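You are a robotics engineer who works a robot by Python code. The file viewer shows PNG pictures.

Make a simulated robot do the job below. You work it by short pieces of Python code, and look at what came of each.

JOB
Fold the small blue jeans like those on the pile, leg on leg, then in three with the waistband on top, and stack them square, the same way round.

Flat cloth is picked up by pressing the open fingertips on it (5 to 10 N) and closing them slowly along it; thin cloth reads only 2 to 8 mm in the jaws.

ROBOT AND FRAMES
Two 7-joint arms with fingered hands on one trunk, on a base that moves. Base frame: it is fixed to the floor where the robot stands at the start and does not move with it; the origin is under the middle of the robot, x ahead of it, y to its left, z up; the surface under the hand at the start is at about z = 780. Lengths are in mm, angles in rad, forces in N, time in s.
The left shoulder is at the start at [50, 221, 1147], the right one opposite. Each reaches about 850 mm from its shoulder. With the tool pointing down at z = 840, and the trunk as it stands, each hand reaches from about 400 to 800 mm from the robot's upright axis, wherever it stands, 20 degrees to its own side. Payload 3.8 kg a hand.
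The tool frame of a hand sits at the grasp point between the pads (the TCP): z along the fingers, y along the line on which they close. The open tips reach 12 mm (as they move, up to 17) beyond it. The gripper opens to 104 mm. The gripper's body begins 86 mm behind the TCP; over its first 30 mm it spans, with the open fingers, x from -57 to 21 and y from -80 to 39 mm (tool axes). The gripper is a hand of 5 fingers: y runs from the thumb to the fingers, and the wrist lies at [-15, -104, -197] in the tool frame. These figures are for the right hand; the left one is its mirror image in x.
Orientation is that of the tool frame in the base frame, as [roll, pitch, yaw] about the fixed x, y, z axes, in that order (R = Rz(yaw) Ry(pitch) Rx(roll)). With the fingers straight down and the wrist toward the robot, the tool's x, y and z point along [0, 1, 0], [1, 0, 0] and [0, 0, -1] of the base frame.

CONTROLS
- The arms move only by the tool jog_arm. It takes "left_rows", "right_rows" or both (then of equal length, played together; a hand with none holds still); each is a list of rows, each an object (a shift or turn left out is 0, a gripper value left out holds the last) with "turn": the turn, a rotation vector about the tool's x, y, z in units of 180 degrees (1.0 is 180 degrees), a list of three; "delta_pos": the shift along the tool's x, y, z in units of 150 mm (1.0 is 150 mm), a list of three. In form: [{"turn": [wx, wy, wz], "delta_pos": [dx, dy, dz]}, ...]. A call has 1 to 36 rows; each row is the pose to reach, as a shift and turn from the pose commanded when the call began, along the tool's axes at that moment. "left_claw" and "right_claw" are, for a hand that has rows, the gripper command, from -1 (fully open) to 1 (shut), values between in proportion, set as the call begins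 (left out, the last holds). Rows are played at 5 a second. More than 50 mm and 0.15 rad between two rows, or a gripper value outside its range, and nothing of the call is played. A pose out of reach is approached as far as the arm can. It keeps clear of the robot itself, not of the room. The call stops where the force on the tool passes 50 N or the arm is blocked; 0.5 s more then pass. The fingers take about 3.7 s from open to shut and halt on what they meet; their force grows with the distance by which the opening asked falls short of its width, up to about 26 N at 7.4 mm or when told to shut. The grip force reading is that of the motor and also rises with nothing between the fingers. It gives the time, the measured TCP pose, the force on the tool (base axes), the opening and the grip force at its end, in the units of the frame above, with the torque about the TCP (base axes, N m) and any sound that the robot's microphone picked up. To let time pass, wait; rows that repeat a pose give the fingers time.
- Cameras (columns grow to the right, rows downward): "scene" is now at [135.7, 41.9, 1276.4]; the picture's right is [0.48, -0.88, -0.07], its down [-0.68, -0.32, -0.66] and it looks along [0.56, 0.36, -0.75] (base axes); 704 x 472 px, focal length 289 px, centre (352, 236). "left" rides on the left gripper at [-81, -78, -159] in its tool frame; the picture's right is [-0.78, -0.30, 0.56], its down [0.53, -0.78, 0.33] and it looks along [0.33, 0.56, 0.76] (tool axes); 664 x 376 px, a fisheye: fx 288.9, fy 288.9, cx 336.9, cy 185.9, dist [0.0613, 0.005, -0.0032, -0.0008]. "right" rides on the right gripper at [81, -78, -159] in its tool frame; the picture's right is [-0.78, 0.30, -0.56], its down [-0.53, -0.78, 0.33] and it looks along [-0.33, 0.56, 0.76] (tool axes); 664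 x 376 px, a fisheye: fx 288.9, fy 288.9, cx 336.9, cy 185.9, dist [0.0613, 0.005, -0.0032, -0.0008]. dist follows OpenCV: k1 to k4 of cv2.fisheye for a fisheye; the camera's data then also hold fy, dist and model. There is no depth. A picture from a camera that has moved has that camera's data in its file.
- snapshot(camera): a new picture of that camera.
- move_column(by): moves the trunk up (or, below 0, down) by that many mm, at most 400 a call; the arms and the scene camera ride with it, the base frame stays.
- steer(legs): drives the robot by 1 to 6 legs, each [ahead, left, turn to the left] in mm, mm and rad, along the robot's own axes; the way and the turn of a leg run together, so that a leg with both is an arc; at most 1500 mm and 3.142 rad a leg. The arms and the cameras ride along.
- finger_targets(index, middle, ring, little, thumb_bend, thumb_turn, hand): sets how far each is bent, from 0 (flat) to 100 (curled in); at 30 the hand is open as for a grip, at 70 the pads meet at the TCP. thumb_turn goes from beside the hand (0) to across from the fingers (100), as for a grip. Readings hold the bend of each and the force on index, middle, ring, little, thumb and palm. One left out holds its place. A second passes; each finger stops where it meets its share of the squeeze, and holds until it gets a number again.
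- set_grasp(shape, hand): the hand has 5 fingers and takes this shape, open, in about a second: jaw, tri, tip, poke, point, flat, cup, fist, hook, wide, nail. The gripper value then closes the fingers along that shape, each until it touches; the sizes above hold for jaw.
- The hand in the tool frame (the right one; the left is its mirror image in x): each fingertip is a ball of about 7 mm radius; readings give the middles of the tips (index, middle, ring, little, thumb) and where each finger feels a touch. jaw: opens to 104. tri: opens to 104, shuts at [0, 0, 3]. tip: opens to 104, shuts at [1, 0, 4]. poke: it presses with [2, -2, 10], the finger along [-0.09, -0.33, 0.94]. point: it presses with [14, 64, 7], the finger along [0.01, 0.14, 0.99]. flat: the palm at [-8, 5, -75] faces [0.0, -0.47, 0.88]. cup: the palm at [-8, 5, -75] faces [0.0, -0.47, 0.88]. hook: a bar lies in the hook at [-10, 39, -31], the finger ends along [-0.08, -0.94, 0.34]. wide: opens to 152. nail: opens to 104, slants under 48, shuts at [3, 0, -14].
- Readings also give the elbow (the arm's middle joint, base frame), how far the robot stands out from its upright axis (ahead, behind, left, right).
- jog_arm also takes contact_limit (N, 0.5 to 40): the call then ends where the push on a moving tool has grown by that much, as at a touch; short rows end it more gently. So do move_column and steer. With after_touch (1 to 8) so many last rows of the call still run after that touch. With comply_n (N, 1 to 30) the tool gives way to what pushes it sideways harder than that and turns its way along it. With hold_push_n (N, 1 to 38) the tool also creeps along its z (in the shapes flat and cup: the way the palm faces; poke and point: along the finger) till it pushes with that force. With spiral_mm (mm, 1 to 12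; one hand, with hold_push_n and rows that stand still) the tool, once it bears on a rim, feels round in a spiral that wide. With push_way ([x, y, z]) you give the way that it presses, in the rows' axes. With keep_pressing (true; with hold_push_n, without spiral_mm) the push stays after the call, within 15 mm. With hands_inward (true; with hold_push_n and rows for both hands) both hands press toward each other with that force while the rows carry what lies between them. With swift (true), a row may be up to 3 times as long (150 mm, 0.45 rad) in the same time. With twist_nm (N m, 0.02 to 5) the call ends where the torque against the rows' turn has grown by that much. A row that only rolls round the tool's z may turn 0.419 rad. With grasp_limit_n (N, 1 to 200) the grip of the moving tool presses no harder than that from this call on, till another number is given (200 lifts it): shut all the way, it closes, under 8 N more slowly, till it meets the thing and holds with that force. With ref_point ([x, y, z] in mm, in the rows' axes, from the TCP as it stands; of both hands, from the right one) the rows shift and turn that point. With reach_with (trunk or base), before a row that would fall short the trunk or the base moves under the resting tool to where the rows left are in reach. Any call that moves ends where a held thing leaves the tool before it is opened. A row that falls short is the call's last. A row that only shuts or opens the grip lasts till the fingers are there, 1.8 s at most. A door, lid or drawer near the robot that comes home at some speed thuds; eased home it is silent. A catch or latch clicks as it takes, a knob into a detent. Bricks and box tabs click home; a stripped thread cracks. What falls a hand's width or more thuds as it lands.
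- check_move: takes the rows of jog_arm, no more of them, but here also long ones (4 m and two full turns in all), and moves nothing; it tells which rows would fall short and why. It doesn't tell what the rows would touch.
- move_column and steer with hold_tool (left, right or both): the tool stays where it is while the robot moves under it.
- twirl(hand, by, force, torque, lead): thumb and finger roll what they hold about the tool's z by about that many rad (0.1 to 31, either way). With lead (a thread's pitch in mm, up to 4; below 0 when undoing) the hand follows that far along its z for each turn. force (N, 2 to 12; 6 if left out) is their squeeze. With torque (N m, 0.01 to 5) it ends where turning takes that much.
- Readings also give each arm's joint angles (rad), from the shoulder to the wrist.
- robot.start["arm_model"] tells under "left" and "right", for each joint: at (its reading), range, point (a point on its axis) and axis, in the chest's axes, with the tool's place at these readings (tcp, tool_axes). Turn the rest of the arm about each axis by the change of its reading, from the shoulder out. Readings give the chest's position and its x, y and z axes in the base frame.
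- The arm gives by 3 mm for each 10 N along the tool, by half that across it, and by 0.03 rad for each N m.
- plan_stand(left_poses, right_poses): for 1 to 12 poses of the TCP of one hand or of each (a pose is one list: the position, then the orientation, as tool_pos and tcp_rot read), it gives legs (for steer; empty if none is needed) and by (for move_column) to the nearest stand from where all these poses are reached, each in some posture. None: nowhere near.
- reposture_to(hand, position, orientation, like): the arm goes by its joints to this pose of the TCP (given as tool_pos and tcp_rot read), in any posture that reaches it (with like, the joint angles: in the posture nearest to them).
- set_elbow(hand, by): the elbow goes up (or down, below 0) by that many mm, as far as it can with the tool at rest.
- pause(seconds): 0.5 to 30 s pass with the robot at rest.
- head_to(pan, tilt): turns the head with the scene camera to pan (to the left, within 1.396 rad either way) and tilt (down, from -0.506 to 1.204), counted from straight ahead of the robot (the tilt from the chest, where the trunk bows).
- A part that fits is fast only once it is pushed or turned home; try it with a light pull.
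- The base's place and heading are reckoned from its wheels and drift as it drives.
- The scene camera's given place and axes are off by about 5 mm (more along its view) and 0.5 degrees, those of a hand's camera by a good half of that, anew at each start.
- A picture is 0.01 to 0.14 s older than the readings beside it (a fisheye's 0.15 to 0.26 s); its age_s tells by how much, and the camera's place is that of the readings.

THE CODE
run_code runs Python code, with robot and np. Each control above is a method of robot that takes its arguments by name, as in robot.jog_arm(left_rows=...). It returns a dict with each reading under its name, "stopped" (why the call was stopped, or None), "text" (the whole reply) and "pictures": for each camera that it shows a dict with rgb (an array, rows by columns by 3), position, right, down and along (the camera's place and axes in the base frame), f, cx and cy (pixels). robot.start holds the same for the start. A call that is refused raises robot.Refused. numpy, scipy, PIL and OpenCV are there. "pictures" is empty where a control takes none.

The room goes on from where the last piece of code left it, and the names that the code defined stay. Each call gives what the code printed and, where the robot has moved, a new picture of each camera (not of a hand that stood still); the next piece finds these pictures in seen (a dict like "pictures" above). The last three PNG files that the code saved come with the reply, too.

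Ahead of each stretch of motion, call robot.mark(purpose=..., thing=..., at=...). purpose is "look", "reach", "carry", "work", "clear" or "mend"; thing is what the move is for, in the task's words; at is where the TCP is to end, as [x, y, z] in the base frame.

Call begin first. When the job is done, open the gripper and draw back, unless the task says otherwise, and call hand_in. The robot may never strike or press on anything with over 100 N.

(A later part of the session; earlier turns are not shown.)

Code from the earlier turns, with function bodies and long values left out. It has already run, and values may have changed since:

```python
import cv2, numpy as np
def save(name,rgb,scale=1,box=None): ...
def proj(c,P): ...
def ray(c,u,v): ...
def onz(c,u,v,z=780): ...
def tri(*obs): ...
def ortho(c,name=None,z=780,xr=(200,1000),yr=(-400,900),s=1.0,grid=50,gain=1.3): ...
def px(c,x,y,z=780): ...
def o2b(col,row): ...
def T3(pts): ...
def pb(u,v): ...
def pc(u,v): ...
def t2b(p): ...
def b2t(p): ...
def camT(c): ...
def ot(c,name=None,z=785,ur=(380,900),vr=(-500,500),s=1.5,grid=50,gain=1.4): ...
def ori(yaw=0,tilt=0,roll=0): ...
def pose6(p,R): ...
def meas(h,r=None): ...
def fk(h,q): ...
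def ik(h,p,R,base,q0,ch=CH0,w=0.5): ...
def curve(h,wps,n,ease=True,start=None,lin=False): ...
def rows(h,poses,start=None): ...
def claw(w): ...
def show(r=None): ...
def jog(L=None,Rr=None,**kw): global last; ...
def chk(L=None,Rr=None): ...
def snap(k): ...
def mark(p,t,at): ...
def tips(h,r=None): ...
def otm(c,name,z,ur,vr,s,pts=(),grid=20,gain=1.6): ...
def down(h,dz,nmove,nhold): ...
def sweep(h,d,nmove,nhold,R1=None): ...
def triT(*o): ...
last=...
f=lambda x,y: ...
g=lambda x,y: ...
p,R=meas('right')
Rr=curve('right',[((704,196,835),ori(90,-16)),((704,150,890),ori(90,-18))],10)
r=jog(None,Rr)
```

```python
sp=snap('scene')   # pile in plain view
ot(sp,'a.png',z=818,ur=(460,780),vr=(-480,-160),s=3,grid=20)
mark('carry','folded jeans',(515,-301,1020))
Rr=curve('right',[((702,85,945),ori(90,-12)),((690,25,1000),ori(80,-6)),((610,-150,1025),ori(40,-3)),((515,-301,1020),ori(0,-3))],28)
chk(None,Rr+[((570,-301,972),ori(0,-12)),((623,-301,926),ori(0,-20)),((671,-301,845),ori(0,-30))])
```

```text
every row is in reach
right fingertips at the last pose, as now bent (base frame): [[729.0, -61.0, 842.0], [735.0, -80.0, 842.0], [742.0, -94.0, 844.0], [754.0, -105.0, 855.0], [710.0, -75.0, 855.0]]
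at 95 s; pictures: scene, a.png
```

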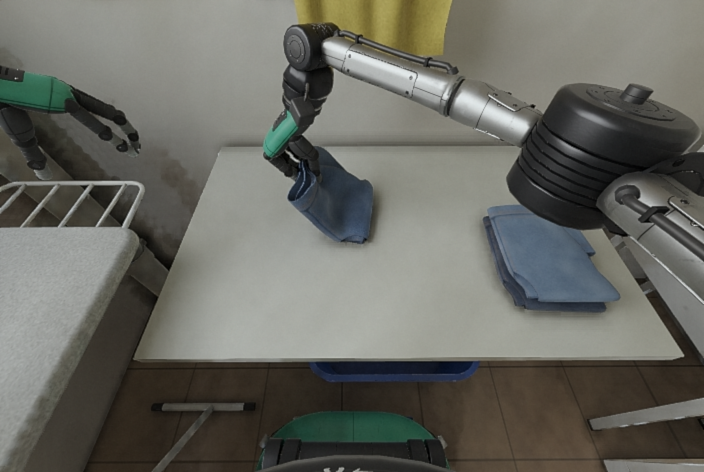

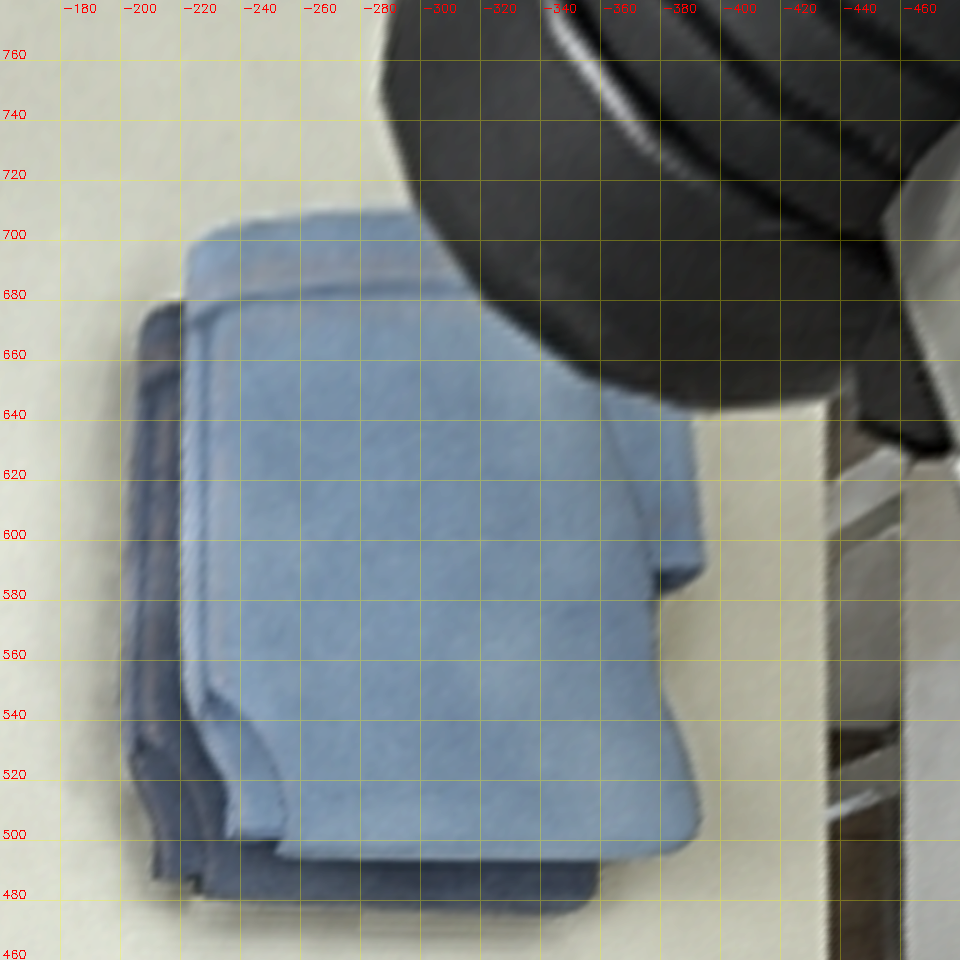

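```python
r=jog(None,Rr)
r_=snap('right');s_=snap('scene')
save('a.png',r_['rgb'],3,(100,76,560,376));save('b.png',s_['rgb'],4,(420,100,704,360))
```

```text
t 101.5 stopped: None
left p [640.95 440.33 987.8 ] z [-0.   -0.01 -1.  ] y [ 0.5  -0.86  0.01] F [-0.67 -0.41  0.  ] w 101.5 ff [0.0, 0.0, 0.1, 0.0, 0.0, 0.0] elbow [ 319.52  517.73 1016.  ] q [0.656, 0.955, 0.061, 1.616, 1.52, -1.763, -0.812]
right p [ 515.12 -300.55 1020.2 ] z [-0.05 -0.   -1.  ] y [ 1.    0.   -0.05] F [ 0.07  0.51 -1.8 ] w 0.0 ff [0.0, 0.1, 0.0, 0.0, 0.0, 0.1] elbow [ 122.18 -443.14 1170.1 ] q [1.58, 1.963, -1.169, 2.431, 1.532, -1.19, 0.524]
at 103 s; pictures: scene, right, a.png, b.png
```

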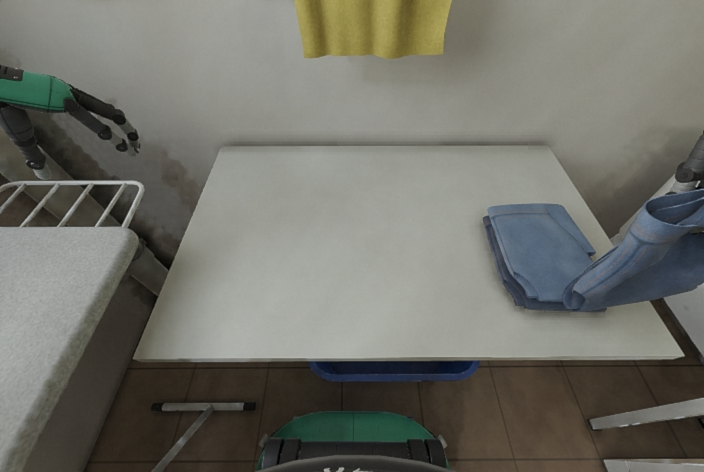

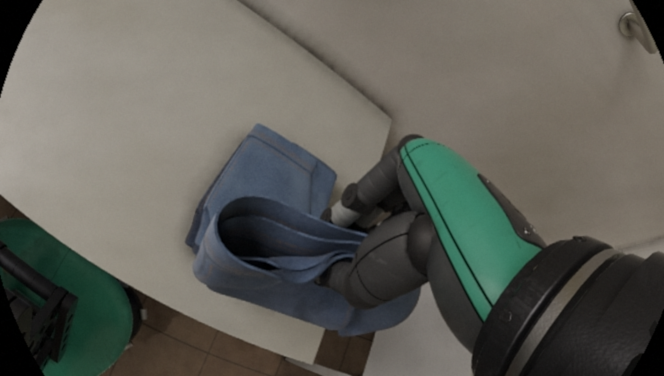

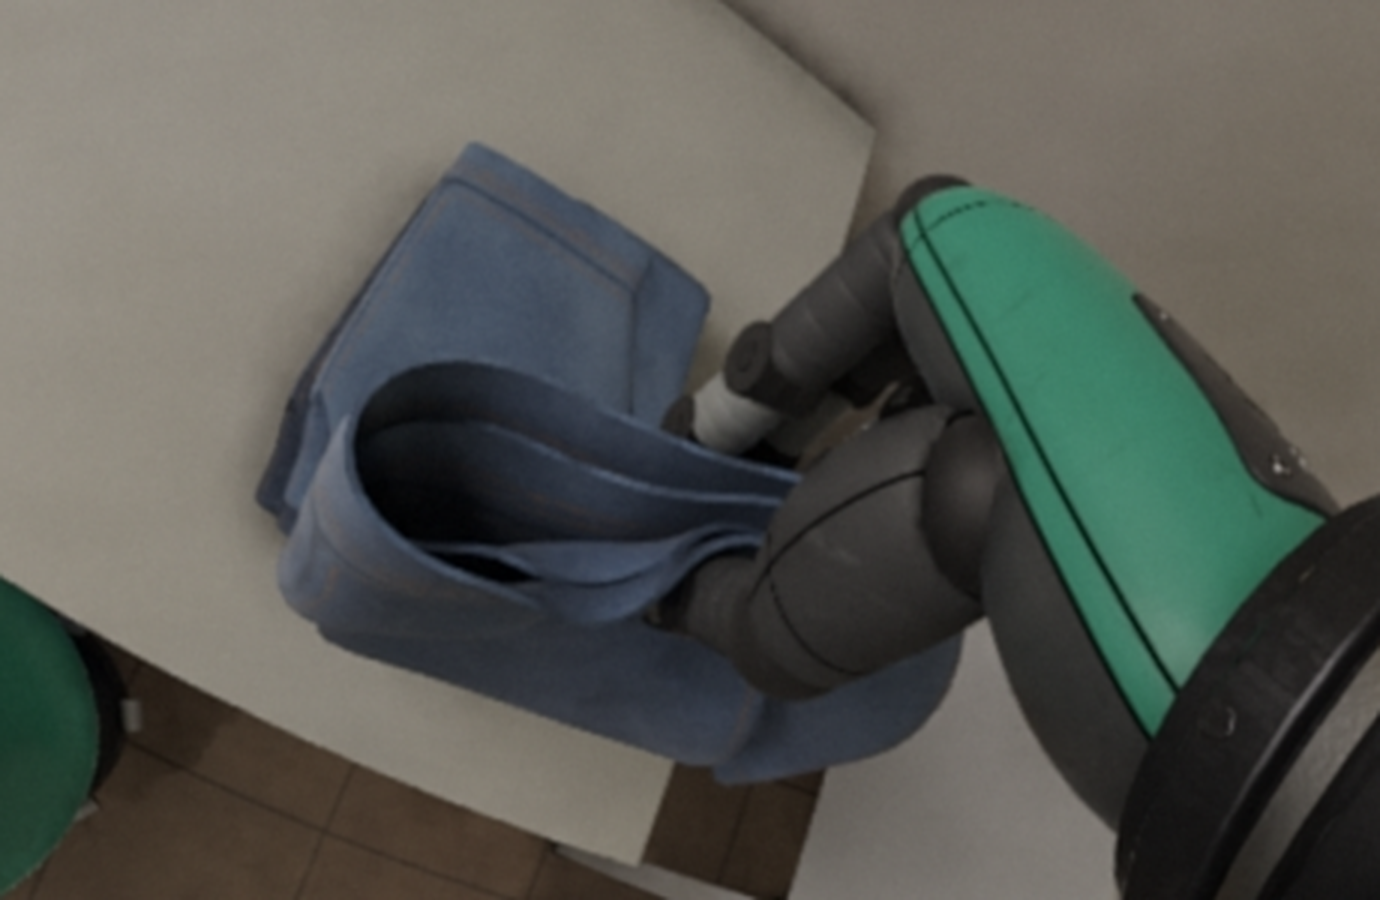

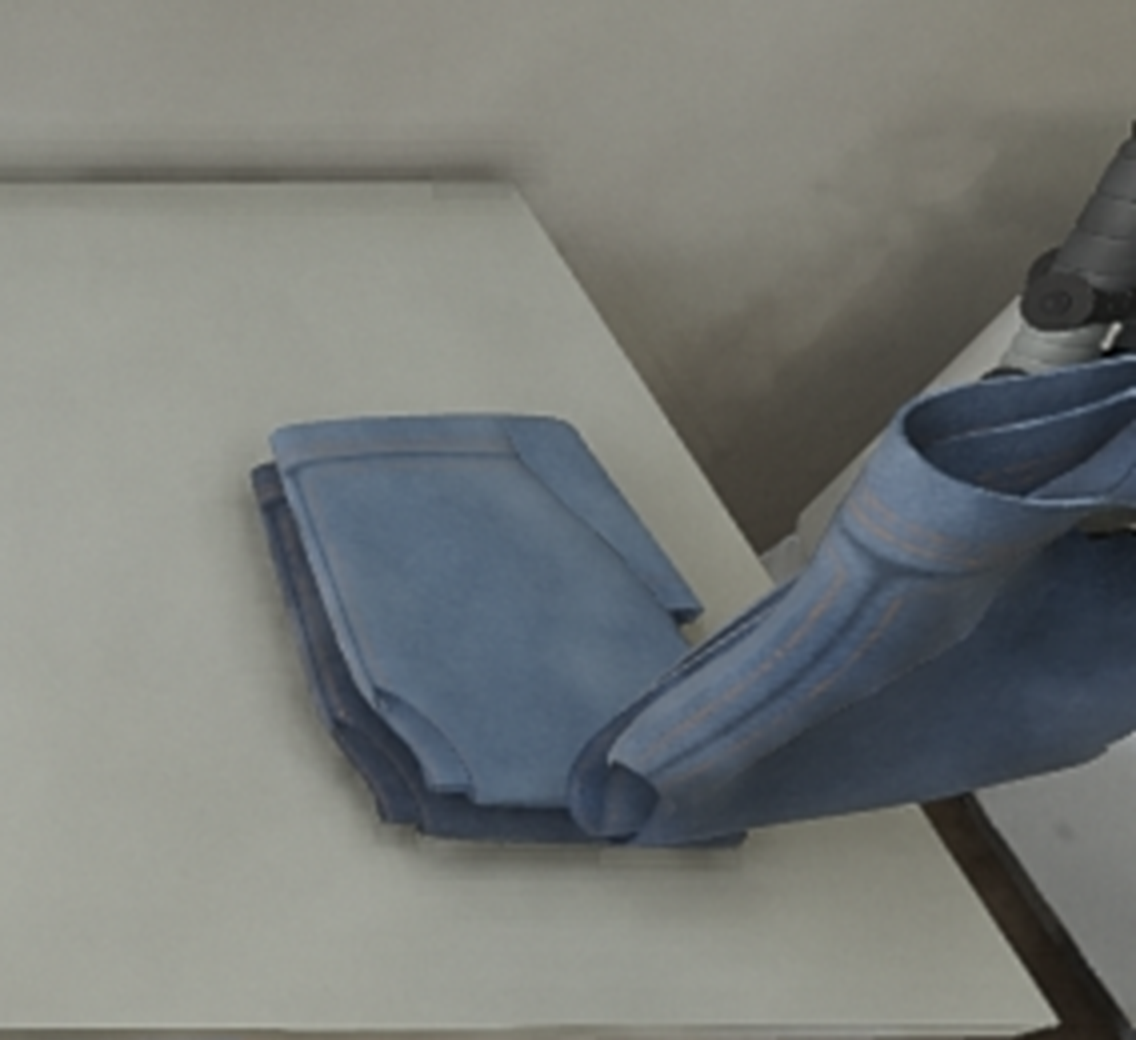

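```python
f=lambda x,y:(s_,420+x/4-.5,100+y/4-.5)
g=lambda x,y:(r_,100+x/3-.5,76+y/3-.5)
print('far left',triT(f(273,432),g(472,143)))
print('band left',triT(f(293,467),g(446,181)))
print('band right',triT(f(515,455),g(636,292)))
print('far right',triT(f(566,422),g(710,297)))
print('crotch',triT(f(378,688),g(318,397)))
print('near left2',triT(f(430,787),g(287,502)))
print('dark nl',triT(f(383,820),g(257,498)))
mark('look','pile of jeans',(515,-301,1020))
r=robot.head_to(pan=-0.75,tilt=0.75);last={**last,**r}
s_=snap('scene');r_=snap('right')
save('a.png',s_['rgb'],4,(230,100,560,380))
ot(r_,'b.png',z=820,ur=(420,780),vr=(-480,-160),s=3,grid=20)
```

```text
far left (array([ 685.67, -216.95,  832.06]), array([1.6, 1.6]))
band left (array([ 657.47, -217.  ,  837.45]), array([2.4, 2.4]))
band right (array([ 658.86, -319.51,  846.55]), array([0.8, 0.8]))
far right (array([ 683.69, -356.78,  842.61]), array([0.6, 0.6]))
crotch (array([ 541.35, -221.84,  831.31]), array([0.8, 0.8]))
near left2 (array([ 499.33, -232.61,  823.85]), array([0.6, 0.6]))
dark nl (array([ 496.48, -222.19,  799.85]), array([0.9, 0.9]))
at 105 s; pictures: scene, a.png, b.png
```

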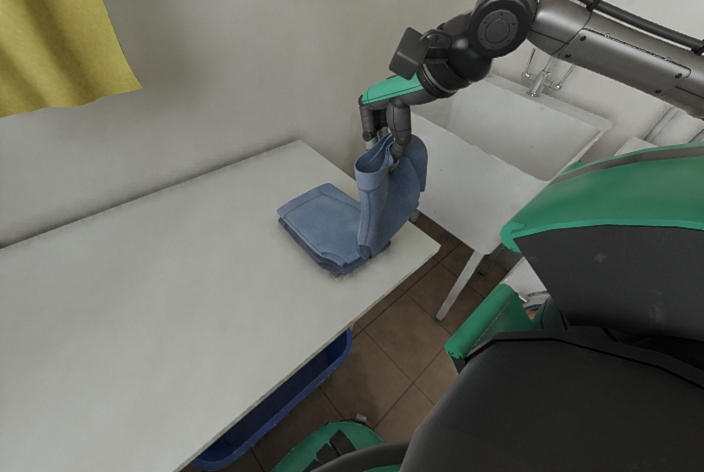

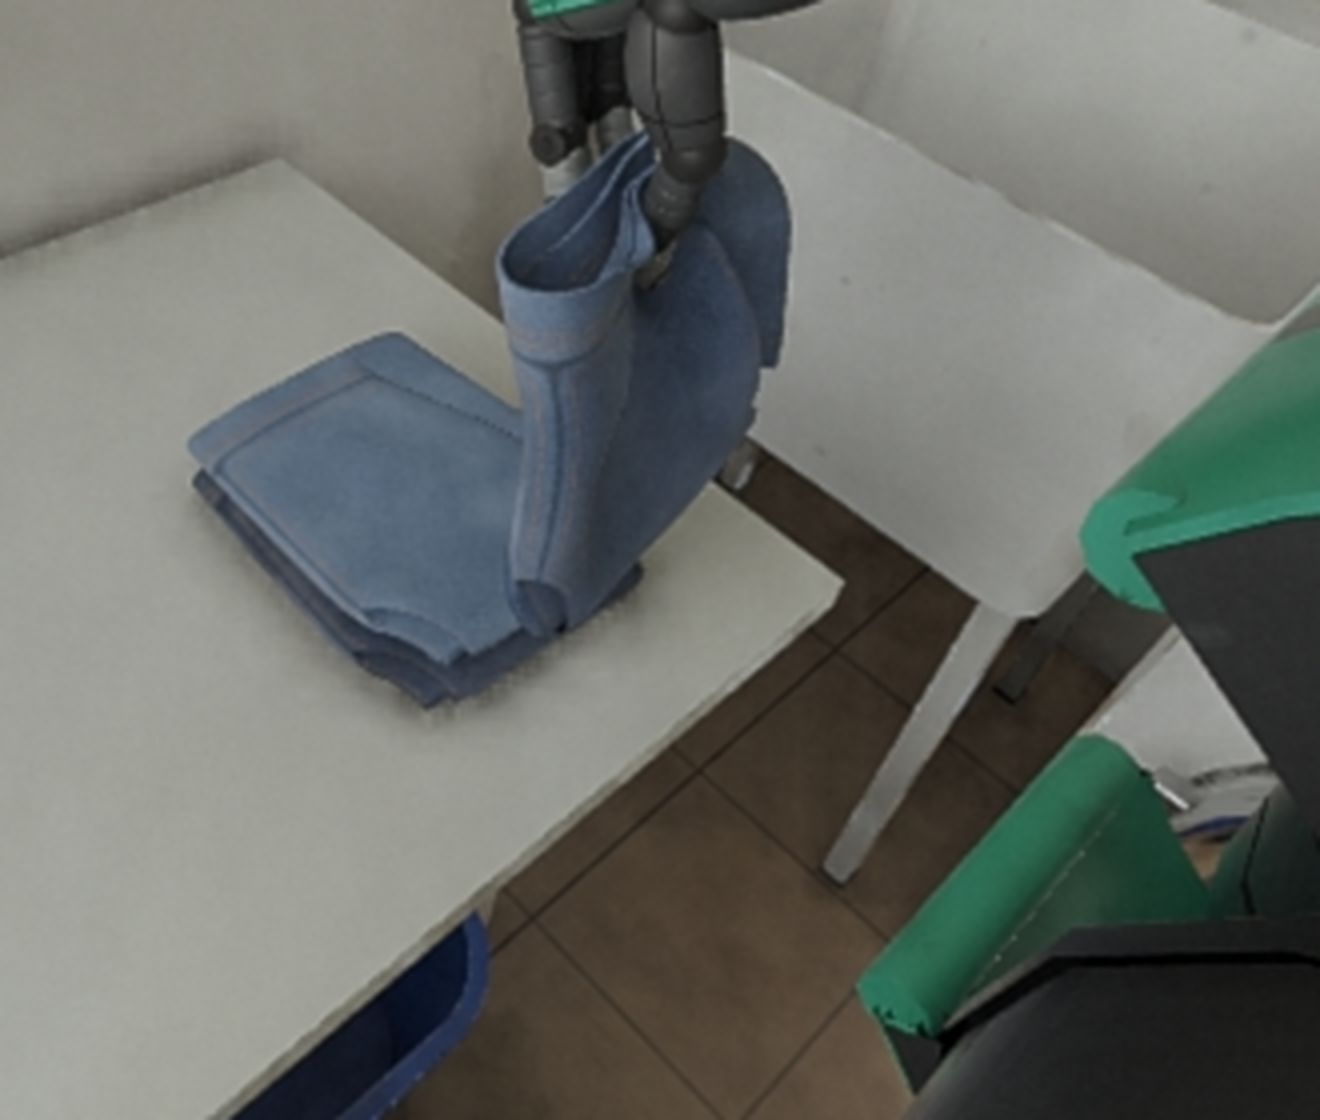

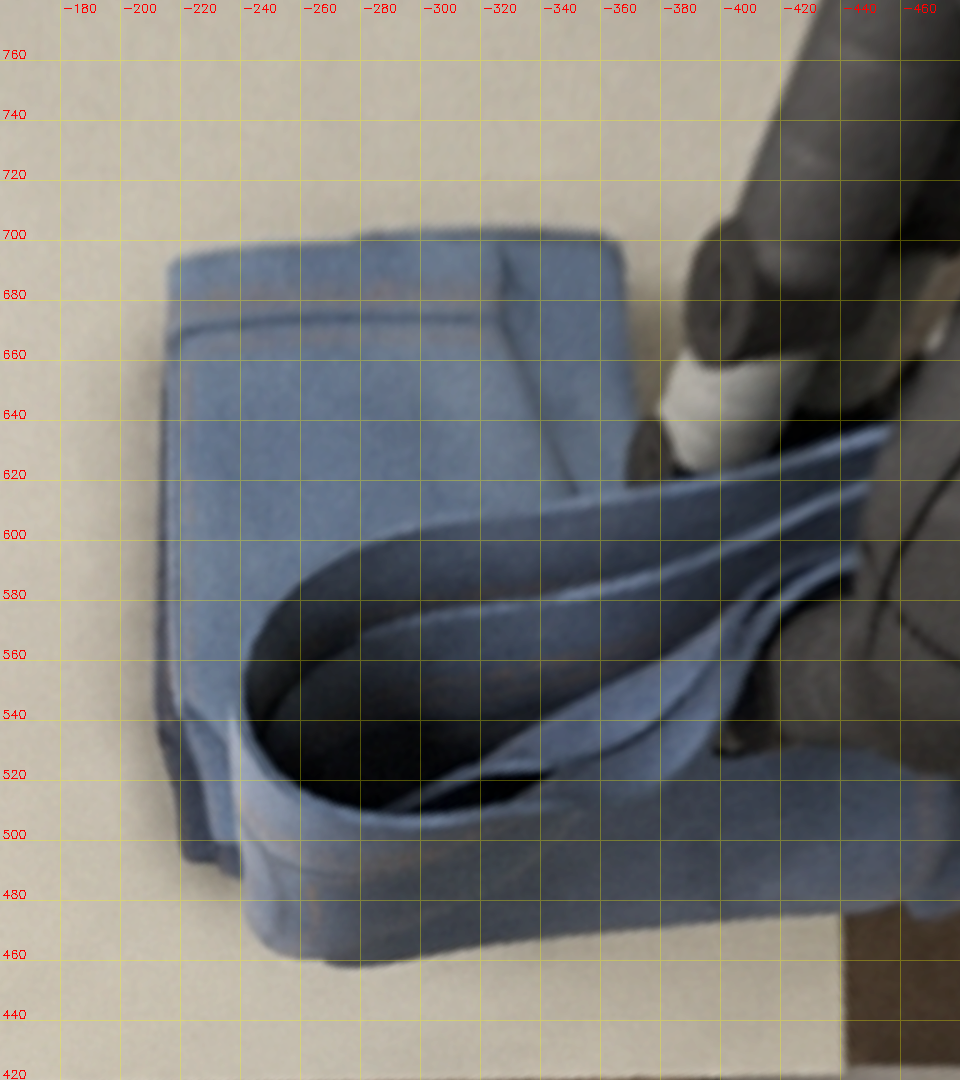

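```python
f=lambda x,y:(sp,420+x/4-.5,100+y/4-.5)
h_=lambda x,y:(s_,230+x/4-.5,100+y/4-.5)
print('table far right',triT(f(513,182),g(876,128)),triT(h_(278,158),g(876,128)))
print('table near right',triT(f(1060,1024),g(640,863)),triT(h_(846,578),g(640,863)))
print('far left',triT(h_(188,443),g(472,143)))
print('band right',triT(h_(372,376),g(636,292)))
print('far right',triT(h_(398,332),g(710,297)))
print('crotch',triT(h_(368,612),g(318,397)))
print('near left2',triT(h_(448,662),g(287,502)))
print('dark nl',triT(h_(430,708),g(257,498)))
print('bundle bottom left',triT(h_(563,628),g(320,626)),triT(f(640,843),g(320,626)))
print('bundle hem corner',triT(h_(777,365),g(718,780)))
print(b2t(s_['position']),b2t(sp['position']),b2t(r_['position']))
for z in(850,860,870): print(z,b2t(onz(*h_(545,635),z)),b2t(onz(*g(320,626),z)),b2t(onz(*g(500,700),z)))
```

```text
table far right (array([ 900.92, -430.11,  821.07]), array([2.6, 2.6])) (array([ 898.54, -428.94,  822.45]), array([2.2, 2.2]))
table near right (array([ 418.38, -464.25,  788.78]), array([4.7, 4.7])) (array([ 419.41, -465.92,  786.4 ]), array([4., 4.]))
far left (array([ 685.58, -216.54,  832.57]), array([1.9, 1.9]))
band right (array([ 660.  , -319.74,  844.86]), array([0.8, 0.8]))
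far right (array([ 681.23, -355.51,  845.56]), array([0.2, 0.2]))
crotch (array([ 541.77, -221.71,  829.18]), array([0.6, 0.6]))
near left2 (array([ 497.85, -233.06,  826.7 ]), array([0.7, 0.7]))
dark nl (array([ 496.55, -222.29,  799.31]), array([1.1, 1.1]))
bundle bottom left (array([ 459.09, -262.27,  869.58]), array([1.2, 1.2])) (array([ 456.94, -261.66,  879.15]), array([3., 3.]))
bundle hem corner (array([ 460.34, -373.29,  962.82]), array([3.2, 3.2]))
[ 280.62   -1.02 1275.2 ] [ 300.43   57.31 1269.1 ] [ 445.4  -221.27 1184.1 ]
850 [ 469.15 -266.23  850.  ] [ 460.95 -264.05  850.  ] [ 466.1  -339.07  850.  ]
860 [ 464.72 -259.99  860.  ] [ 460.49 -262.77  860.  ] [ 465.48 -335.54  860.  ]
870 [ 460.29 -253.75  870.  ] [ 460.02 -261.49  870.  ] [ 464.86 -332.01  870.  ]
at 105 s; pictures: none, as the robot has not moved
```

```python
mark('carry','folded jeans',(588,-294,968))
Rr=curve('right',[((555,-297,995),ori(0,-17)),((588,-294,968),ori(0,-32))],11)
chk(None,Rr+[((625,-295,920),ori(0,-40)),((664,-297,850),ori(0,-45))])
r=jog(None,Rr)
s_=snap('scene');r_=snap('right')
save('a.png',s_['rgb'],6,(250,110,470,310));save('b.png',r_['rgb'],3,(100,76,560,376))
```

```text
every row is in reach
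right fingertips at the last pose, as now bent (base frame): [[721.0, -61.0, 849.0], [728.0, -77.0, 846.0], [735.0, -93.0, 850.0], [749.0, -103.0, 858.0], [710.0, -78.0, 865.0]]
t 107.6 stopped: None
left p [641.13 440.26 987.8 ] z [-0.   -0.01 -1.  ] y [ 0.5  -0.86  0.01] F [-0.32 -0.31  0.1 ] w 101.5 ff [0.1, 0.1, 0.0, 0.0, 0.0, 0.0] elbow [ 319.52  517.73 1016.  ] q [0.656, 0.955, 0.061, 1.616, 1.52, -1.763, -0.812]
right p [ 588.18 -294.22  968.5 ] z [-0.53 -0.   -0.85] y [ 0.85 -0.   -0.53] F [-0.06  0.13 -1.1 ] w 0.0 ff [0.1, 0.0, 0.1, 0.0, 0.0, 0.0] elbow [ 305.99 -440.49 1134.1 ] q [1.463, 1.318, -1.161, 1.847, 1.508, -1.669, 0.506]
at 108 s; pictures: scene, right, a.png, b.png
```

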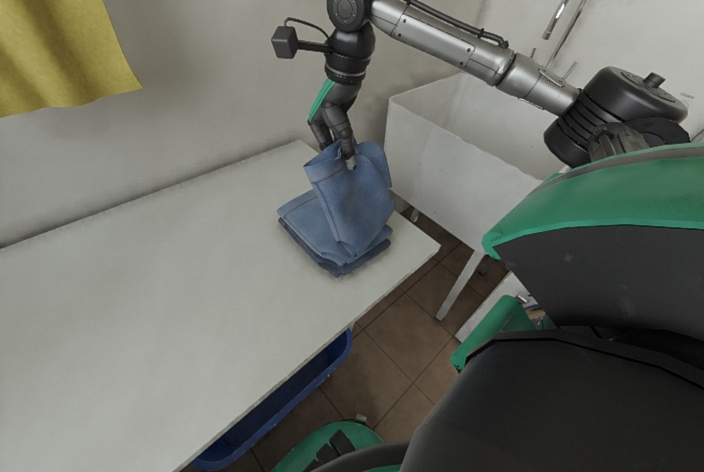

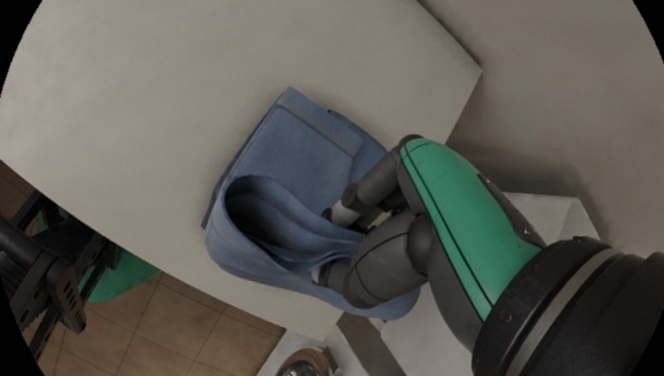

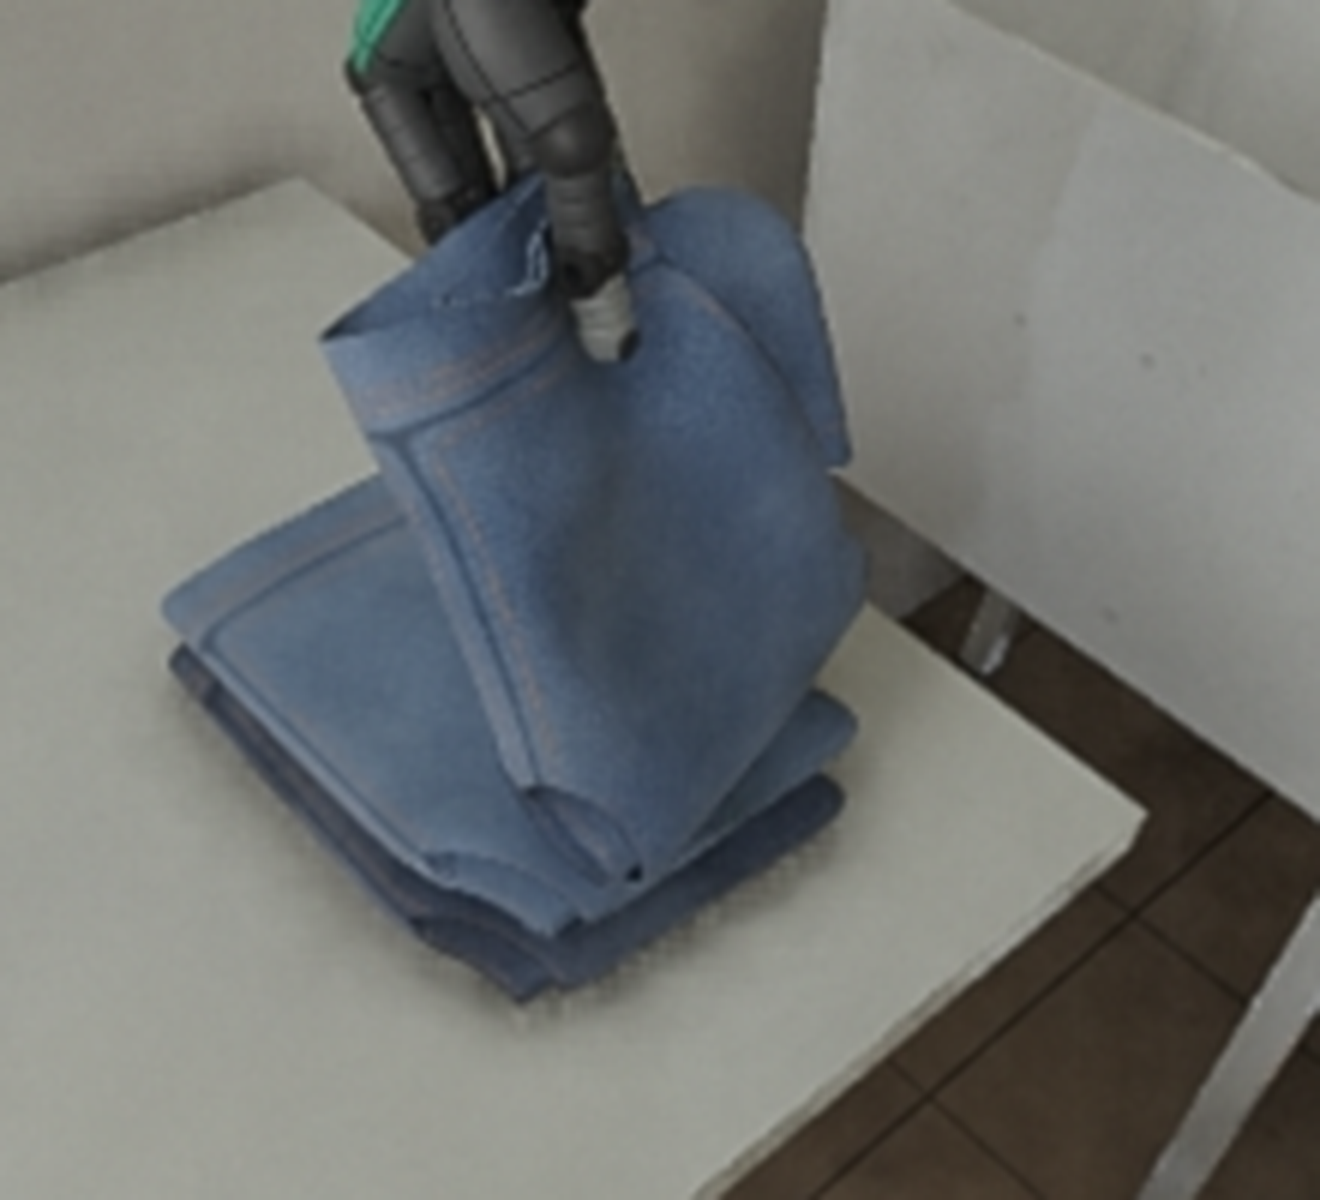

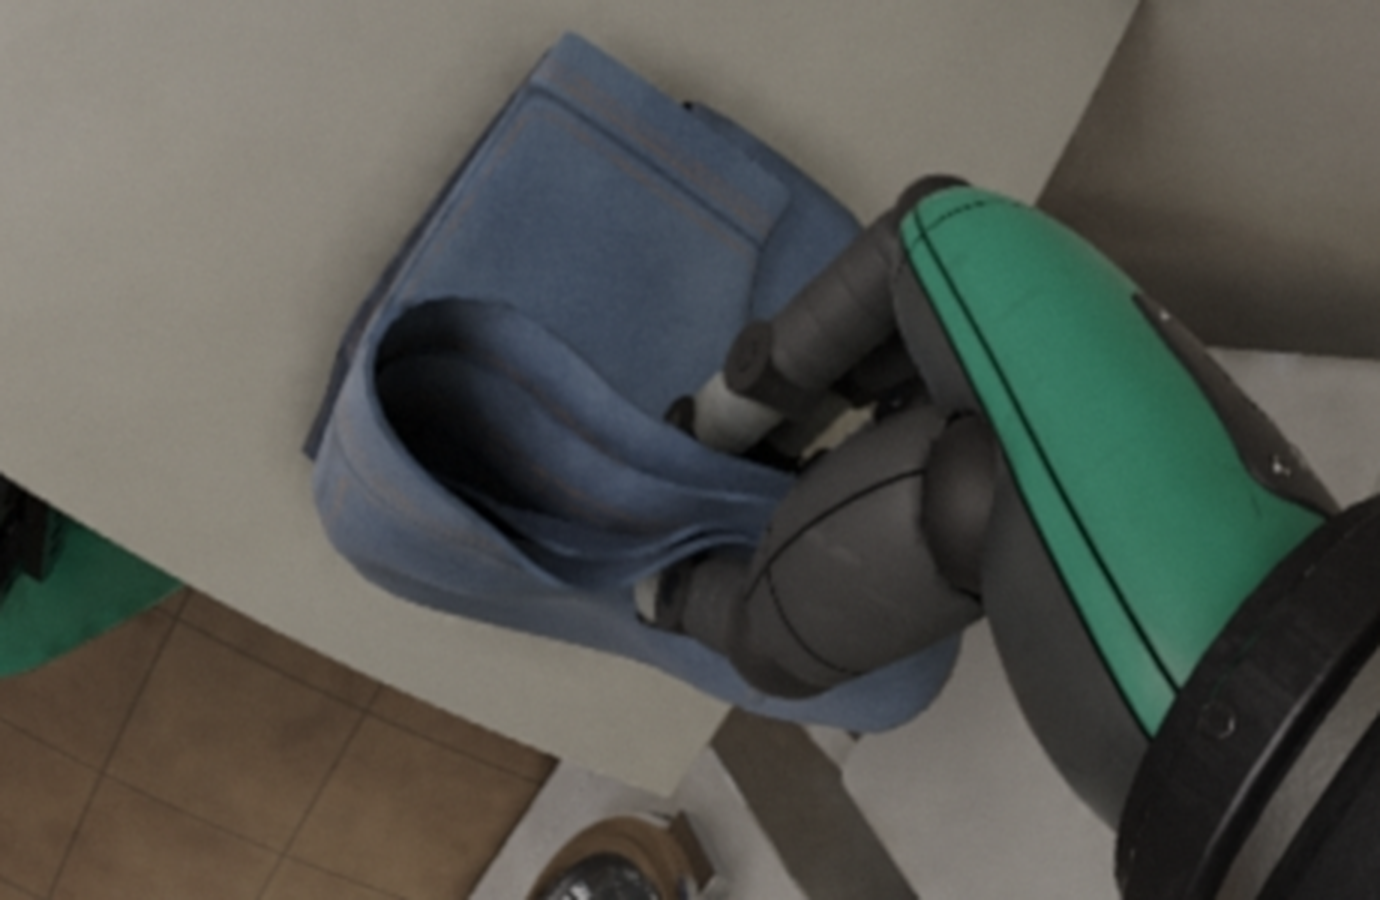

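```python
k=lambda x,y:(s_,250+x/6-.5,110+y/6-.5)
pin=tips('right')[4]
print('thumb',pin,'seen at',(proj(s_,t2b(pin))-[250,110])*6)
for nm,xy,zs in [('BL top',(635,880),(822,830,840,850)),('BR',(865,590),(840,860,880)),('crotch',(530,788),(860,870,880,890)),('waist corner',(322,340),(970,985,1000))]:
    for z in zs:
        q=b2t(onz(*k(*xy),z));print(nm,q,round(np.linalg.norm(q-pin),1))
for nm,xy in [('pile NL top',(590,922)),('pile NR',(855,725)),('pile crotch',(430,855)),('pile FL',(162,605))]: print(nm,b2t(onz(*k(*xy),820)))
print('flat dists from thumb: BL',np.hypot(705-642,190-44),'BR',np.hypot(790-705,190-55),'crotch',np.hypot(705-628,190-100),'waist',np.hypot(705-625,240-190))
```

```text
thumb [ 567.12 -299.21  978.59] seen at [596.4  347.16]
BL top [ 498.26 -271.05  822.  ] 173.4
BL top [ 494.42 -266.29  830.  ] 168.7
BL top [ 489.62 -260.33  840.  ] 163.5
BL top [ 484.82 -254.37  850.  ] 159.1
BR [ 533.8  -419.98  840.  ] 186.8
BR [ 522.17 -400.72  860.  ] 162.4
BR [ 510.54 -381.46  880.  ] 140.3
crotch [ 526.76 -247.19  860.  ] 135.6
crotch [ 520.83 -241.26  870.  ] 131.5
crotch [ 514.91 -235.33  880.  ] 128.6
crotch [ 508.98 -229.4   890.  ] 126.9
waist corner [ 625.63 -245.05  970.  ] 80.2
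waist corner [ 608.68 -233.05  985.  ] 78.4
waist corner [ 591.73 -221.05 1000.  ] 84.7
pile NL top [ 496.05 -249.25  820.  ]
pile NR [ 500.04 -382.81  820.  ]
pile crotch [ 549.18 -226.24  820.  ]
pile FL [ 699.33 -222.28  820.  ]
flat dists from thumb: BL 159.0125781188394 BR 159.53056133543816 crotch 118.44407963254221 waist 94.33981132056604
at 108 s; pictures: none, as the robot has not moved
```

```python
mark('carry','folded jeans',(596,-296,938))
Rr=curve('right',[((588,-295,953),ori(-7,-36,4)),((596,-296,938),ori(-8,-39,5))],7)
chk(None,Rr)
r=jog(None,Rr)
s_=snap('scene');r_=snap('right')
save('a.png',s_['rgb'],6,(250,110,470,310));save('b.png',r_['rgb'],3,(100,76,560,376))
```

```text
every row is in reach
right fingertips at the last pose, as now bent (base frame): [[657.0, -81.0, 937.0], [661.0, -98.0, 932.0], [665.0, -114.0, 936.0], [677.0, -127.0, 943.0], [642.0, -97.0, 950.0]]
t 109.9 stopped: None
left p [641.13 440.26 987.7 ] z [-0.   -0.01 -1.  ] y [ 0.5  -0.86  0.01] F [ 0.09 -0.35  0.  ] w 101.5 ff [0.1, 0.0, 0.1, 0.0, 0.0, 0.0] elbow [ 319.52  517.73 1016.  ] q [0.656, 0.955, 0.061, 1.616, 1.52, -1.761, -0.813]
right p [ 596.74 -296.4   938.3 ] z [-0.62  0.16 -0.77] y [ 0.78 -0.05 -0.63] F [ 0.22  0.03 -0.7 ] w 0.0 ff [0.0, 0.1, 0.0, 0.0, 0.0, 0.1] elbow [ 321.   -433.99 1127.  ] q [1.45, 1.262, -1.236, 1.672, 1.599, -1.649, 0.531]
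at 110 s; pictures: scene, right, a.png, b.png
```

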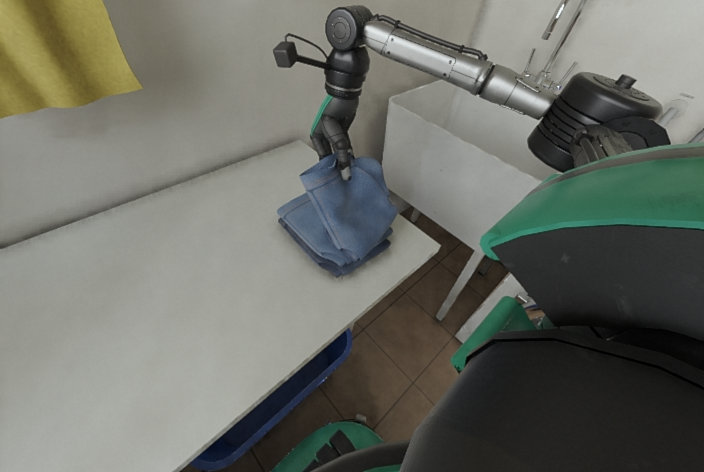

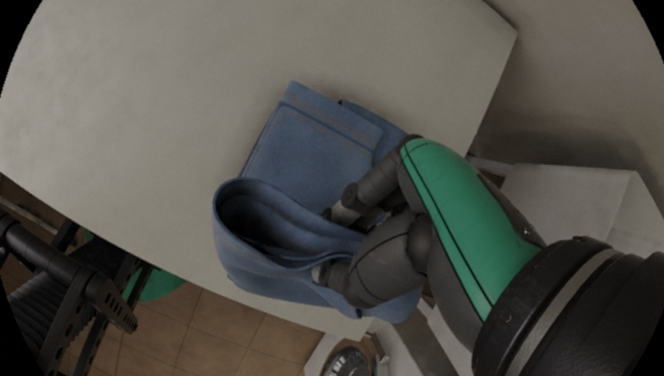

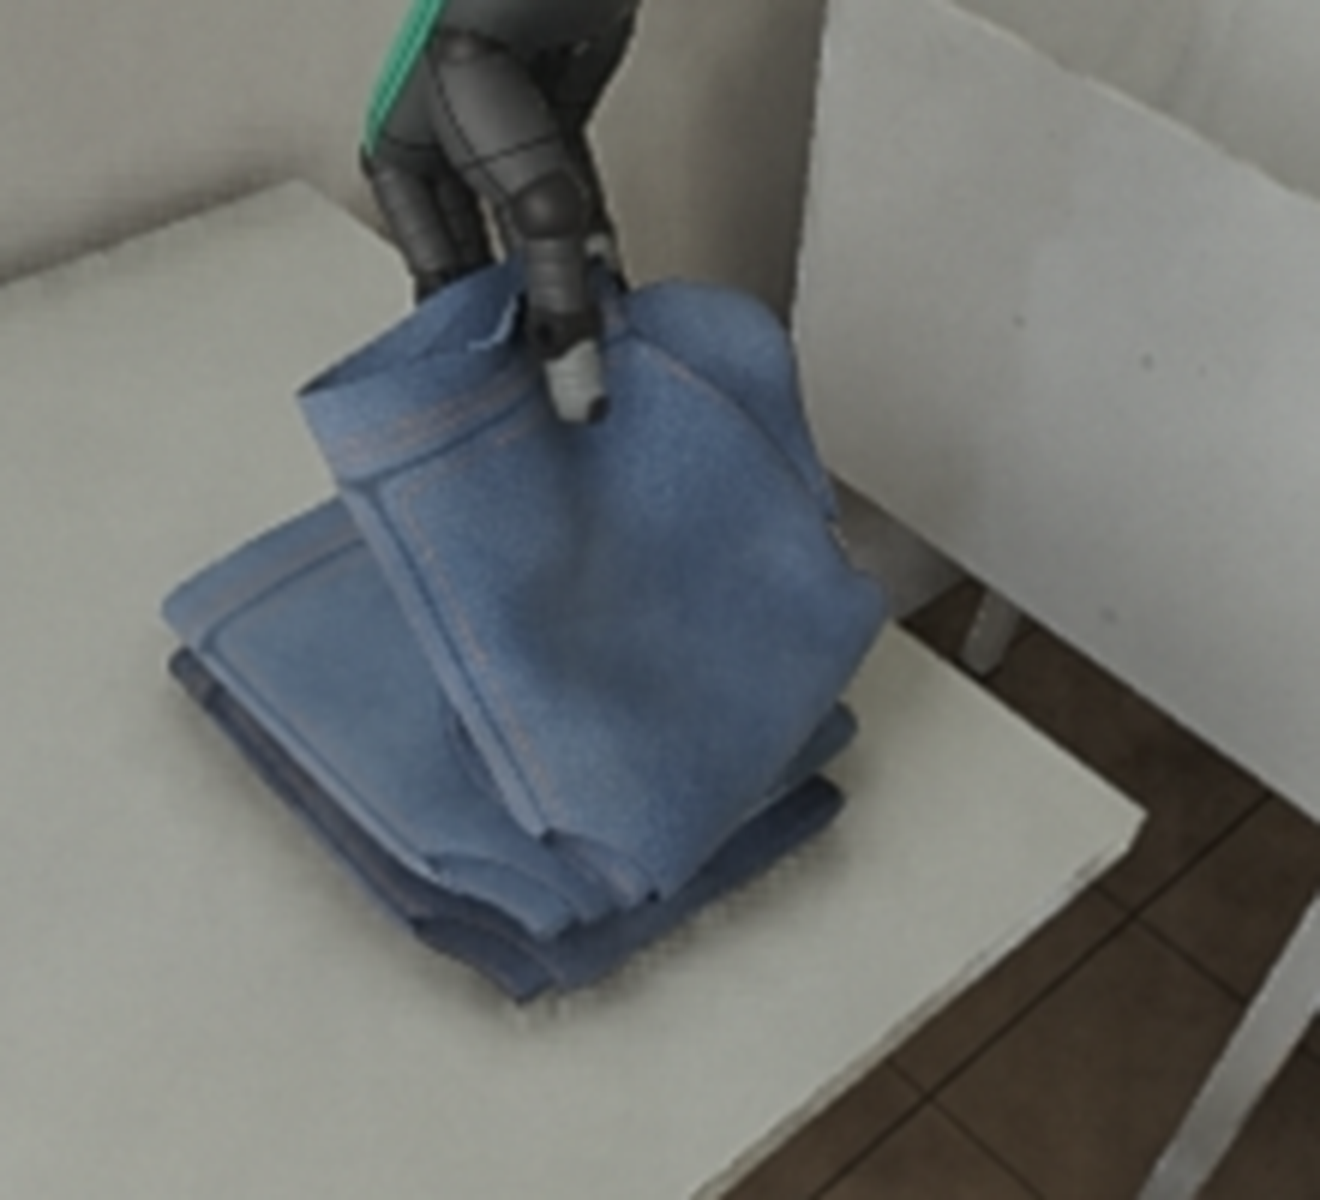

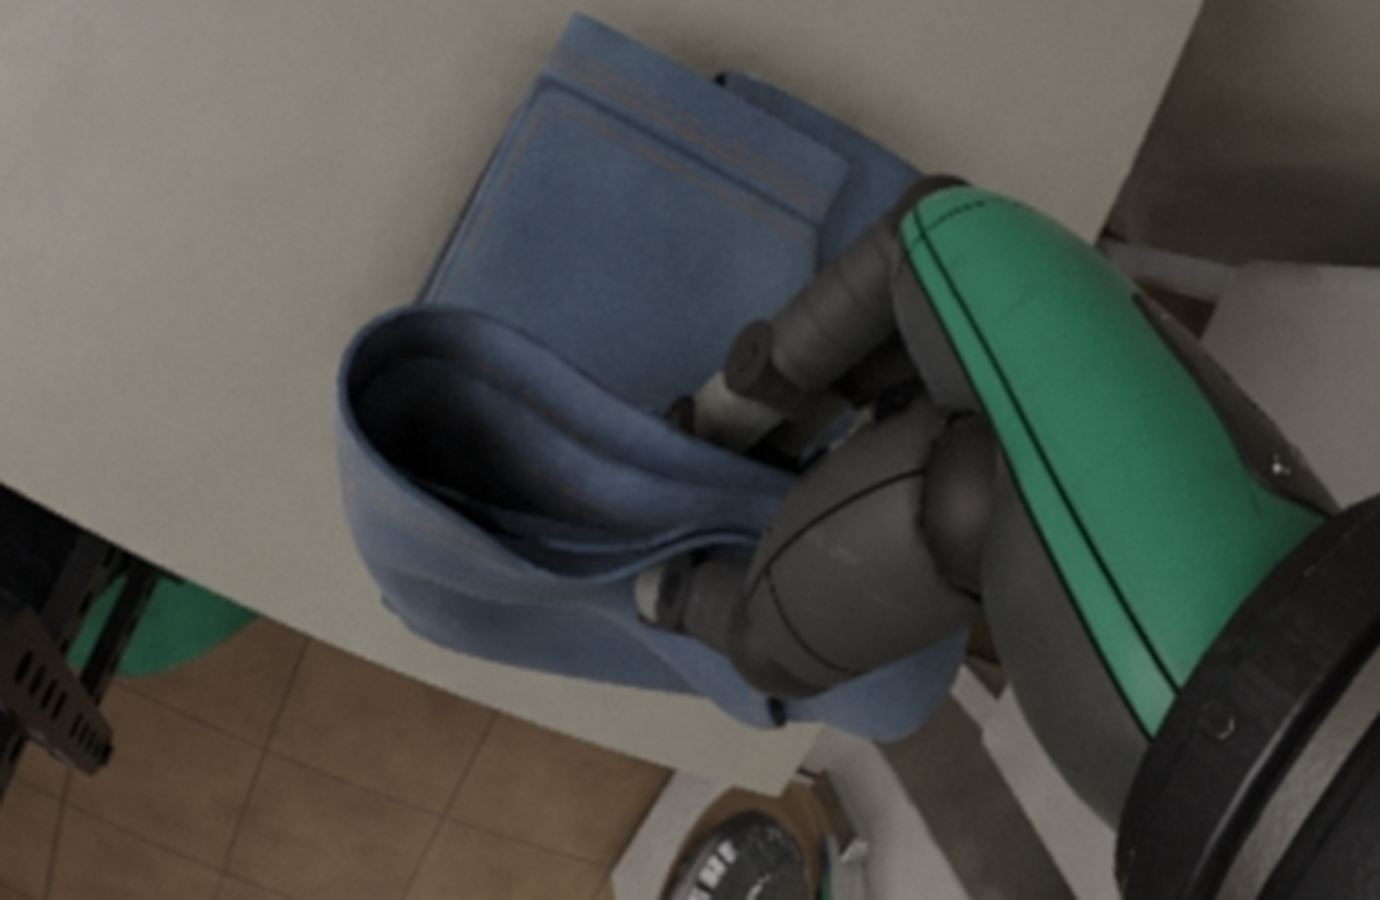

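```python
print('BL',triT(k(655,900),g(385,603)))
print('waist corner',triT(k(300,393),g(345,365)))
print('dark spot/hem',triT(k(838,530),g(777,712)))
pin=tips('right')[4];print(pin)
for nm,xy,zs in [('BL top',(660,895),(822,830,840,850)),('BR',(885,595),(840,850,860,880)),('crotch',(548,832),(840,850,860,870))]:
    for z in zs:
        q=b2t(onz(*k(*xy),z));print(nm,q,round(np.linalg.norm(q-pin),1))
ot(r_,'a.png',z=840,ur=(420,780),vr=(-480,-160),s=3,grid=20)
ot(s_,'b.png',z=840,ur=(420,780),vr=(-480,-160),s=3,grid=20)
print(b2t(r_['position']))
```

```text
BL (array([ 480.78, -253.68,  842.2 ]), array([5.1, 5.1]))
waist corner (array([ 600.52, -220.65,  978.36]), array([0.9, 0.9]))
dark spot/hem (array([ 525.88, -374.6 ,  896.44]), array([4.6, 4.6]))
[ 576.5  -299.96  950.47]
BL top [ 488.84 -273.63  822.  ] 157.7
BL top [ 485.17 -268.82  830.  ] 154.4
BL top [ 480.57 -262.81  840.  ] 151.0
BL top [ 475.98 -256.79  850.  ] 148.5
BR [ 527.62 -424.63  840.  ] 173.6
BR [ 521.94 -414.91  850.  ] 162.1
BR [ 516.27 -405.18  860.  ] 151.3
BR [ 504.92 -385.73  880.  ] 132.1
crotch [ 521.41 -251.89  840.  ] 132.5
crotch [ 515.88 -246.13  850.  ] 129.1
crotch [ 510.35 -240.37  860.  ] 126.9
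crotch [ 504.82 -234.61  870.  ] 126.0
[ 644.12 -238.72 1118.3 ]
at 110 s; pictures: a.png, b.png
```

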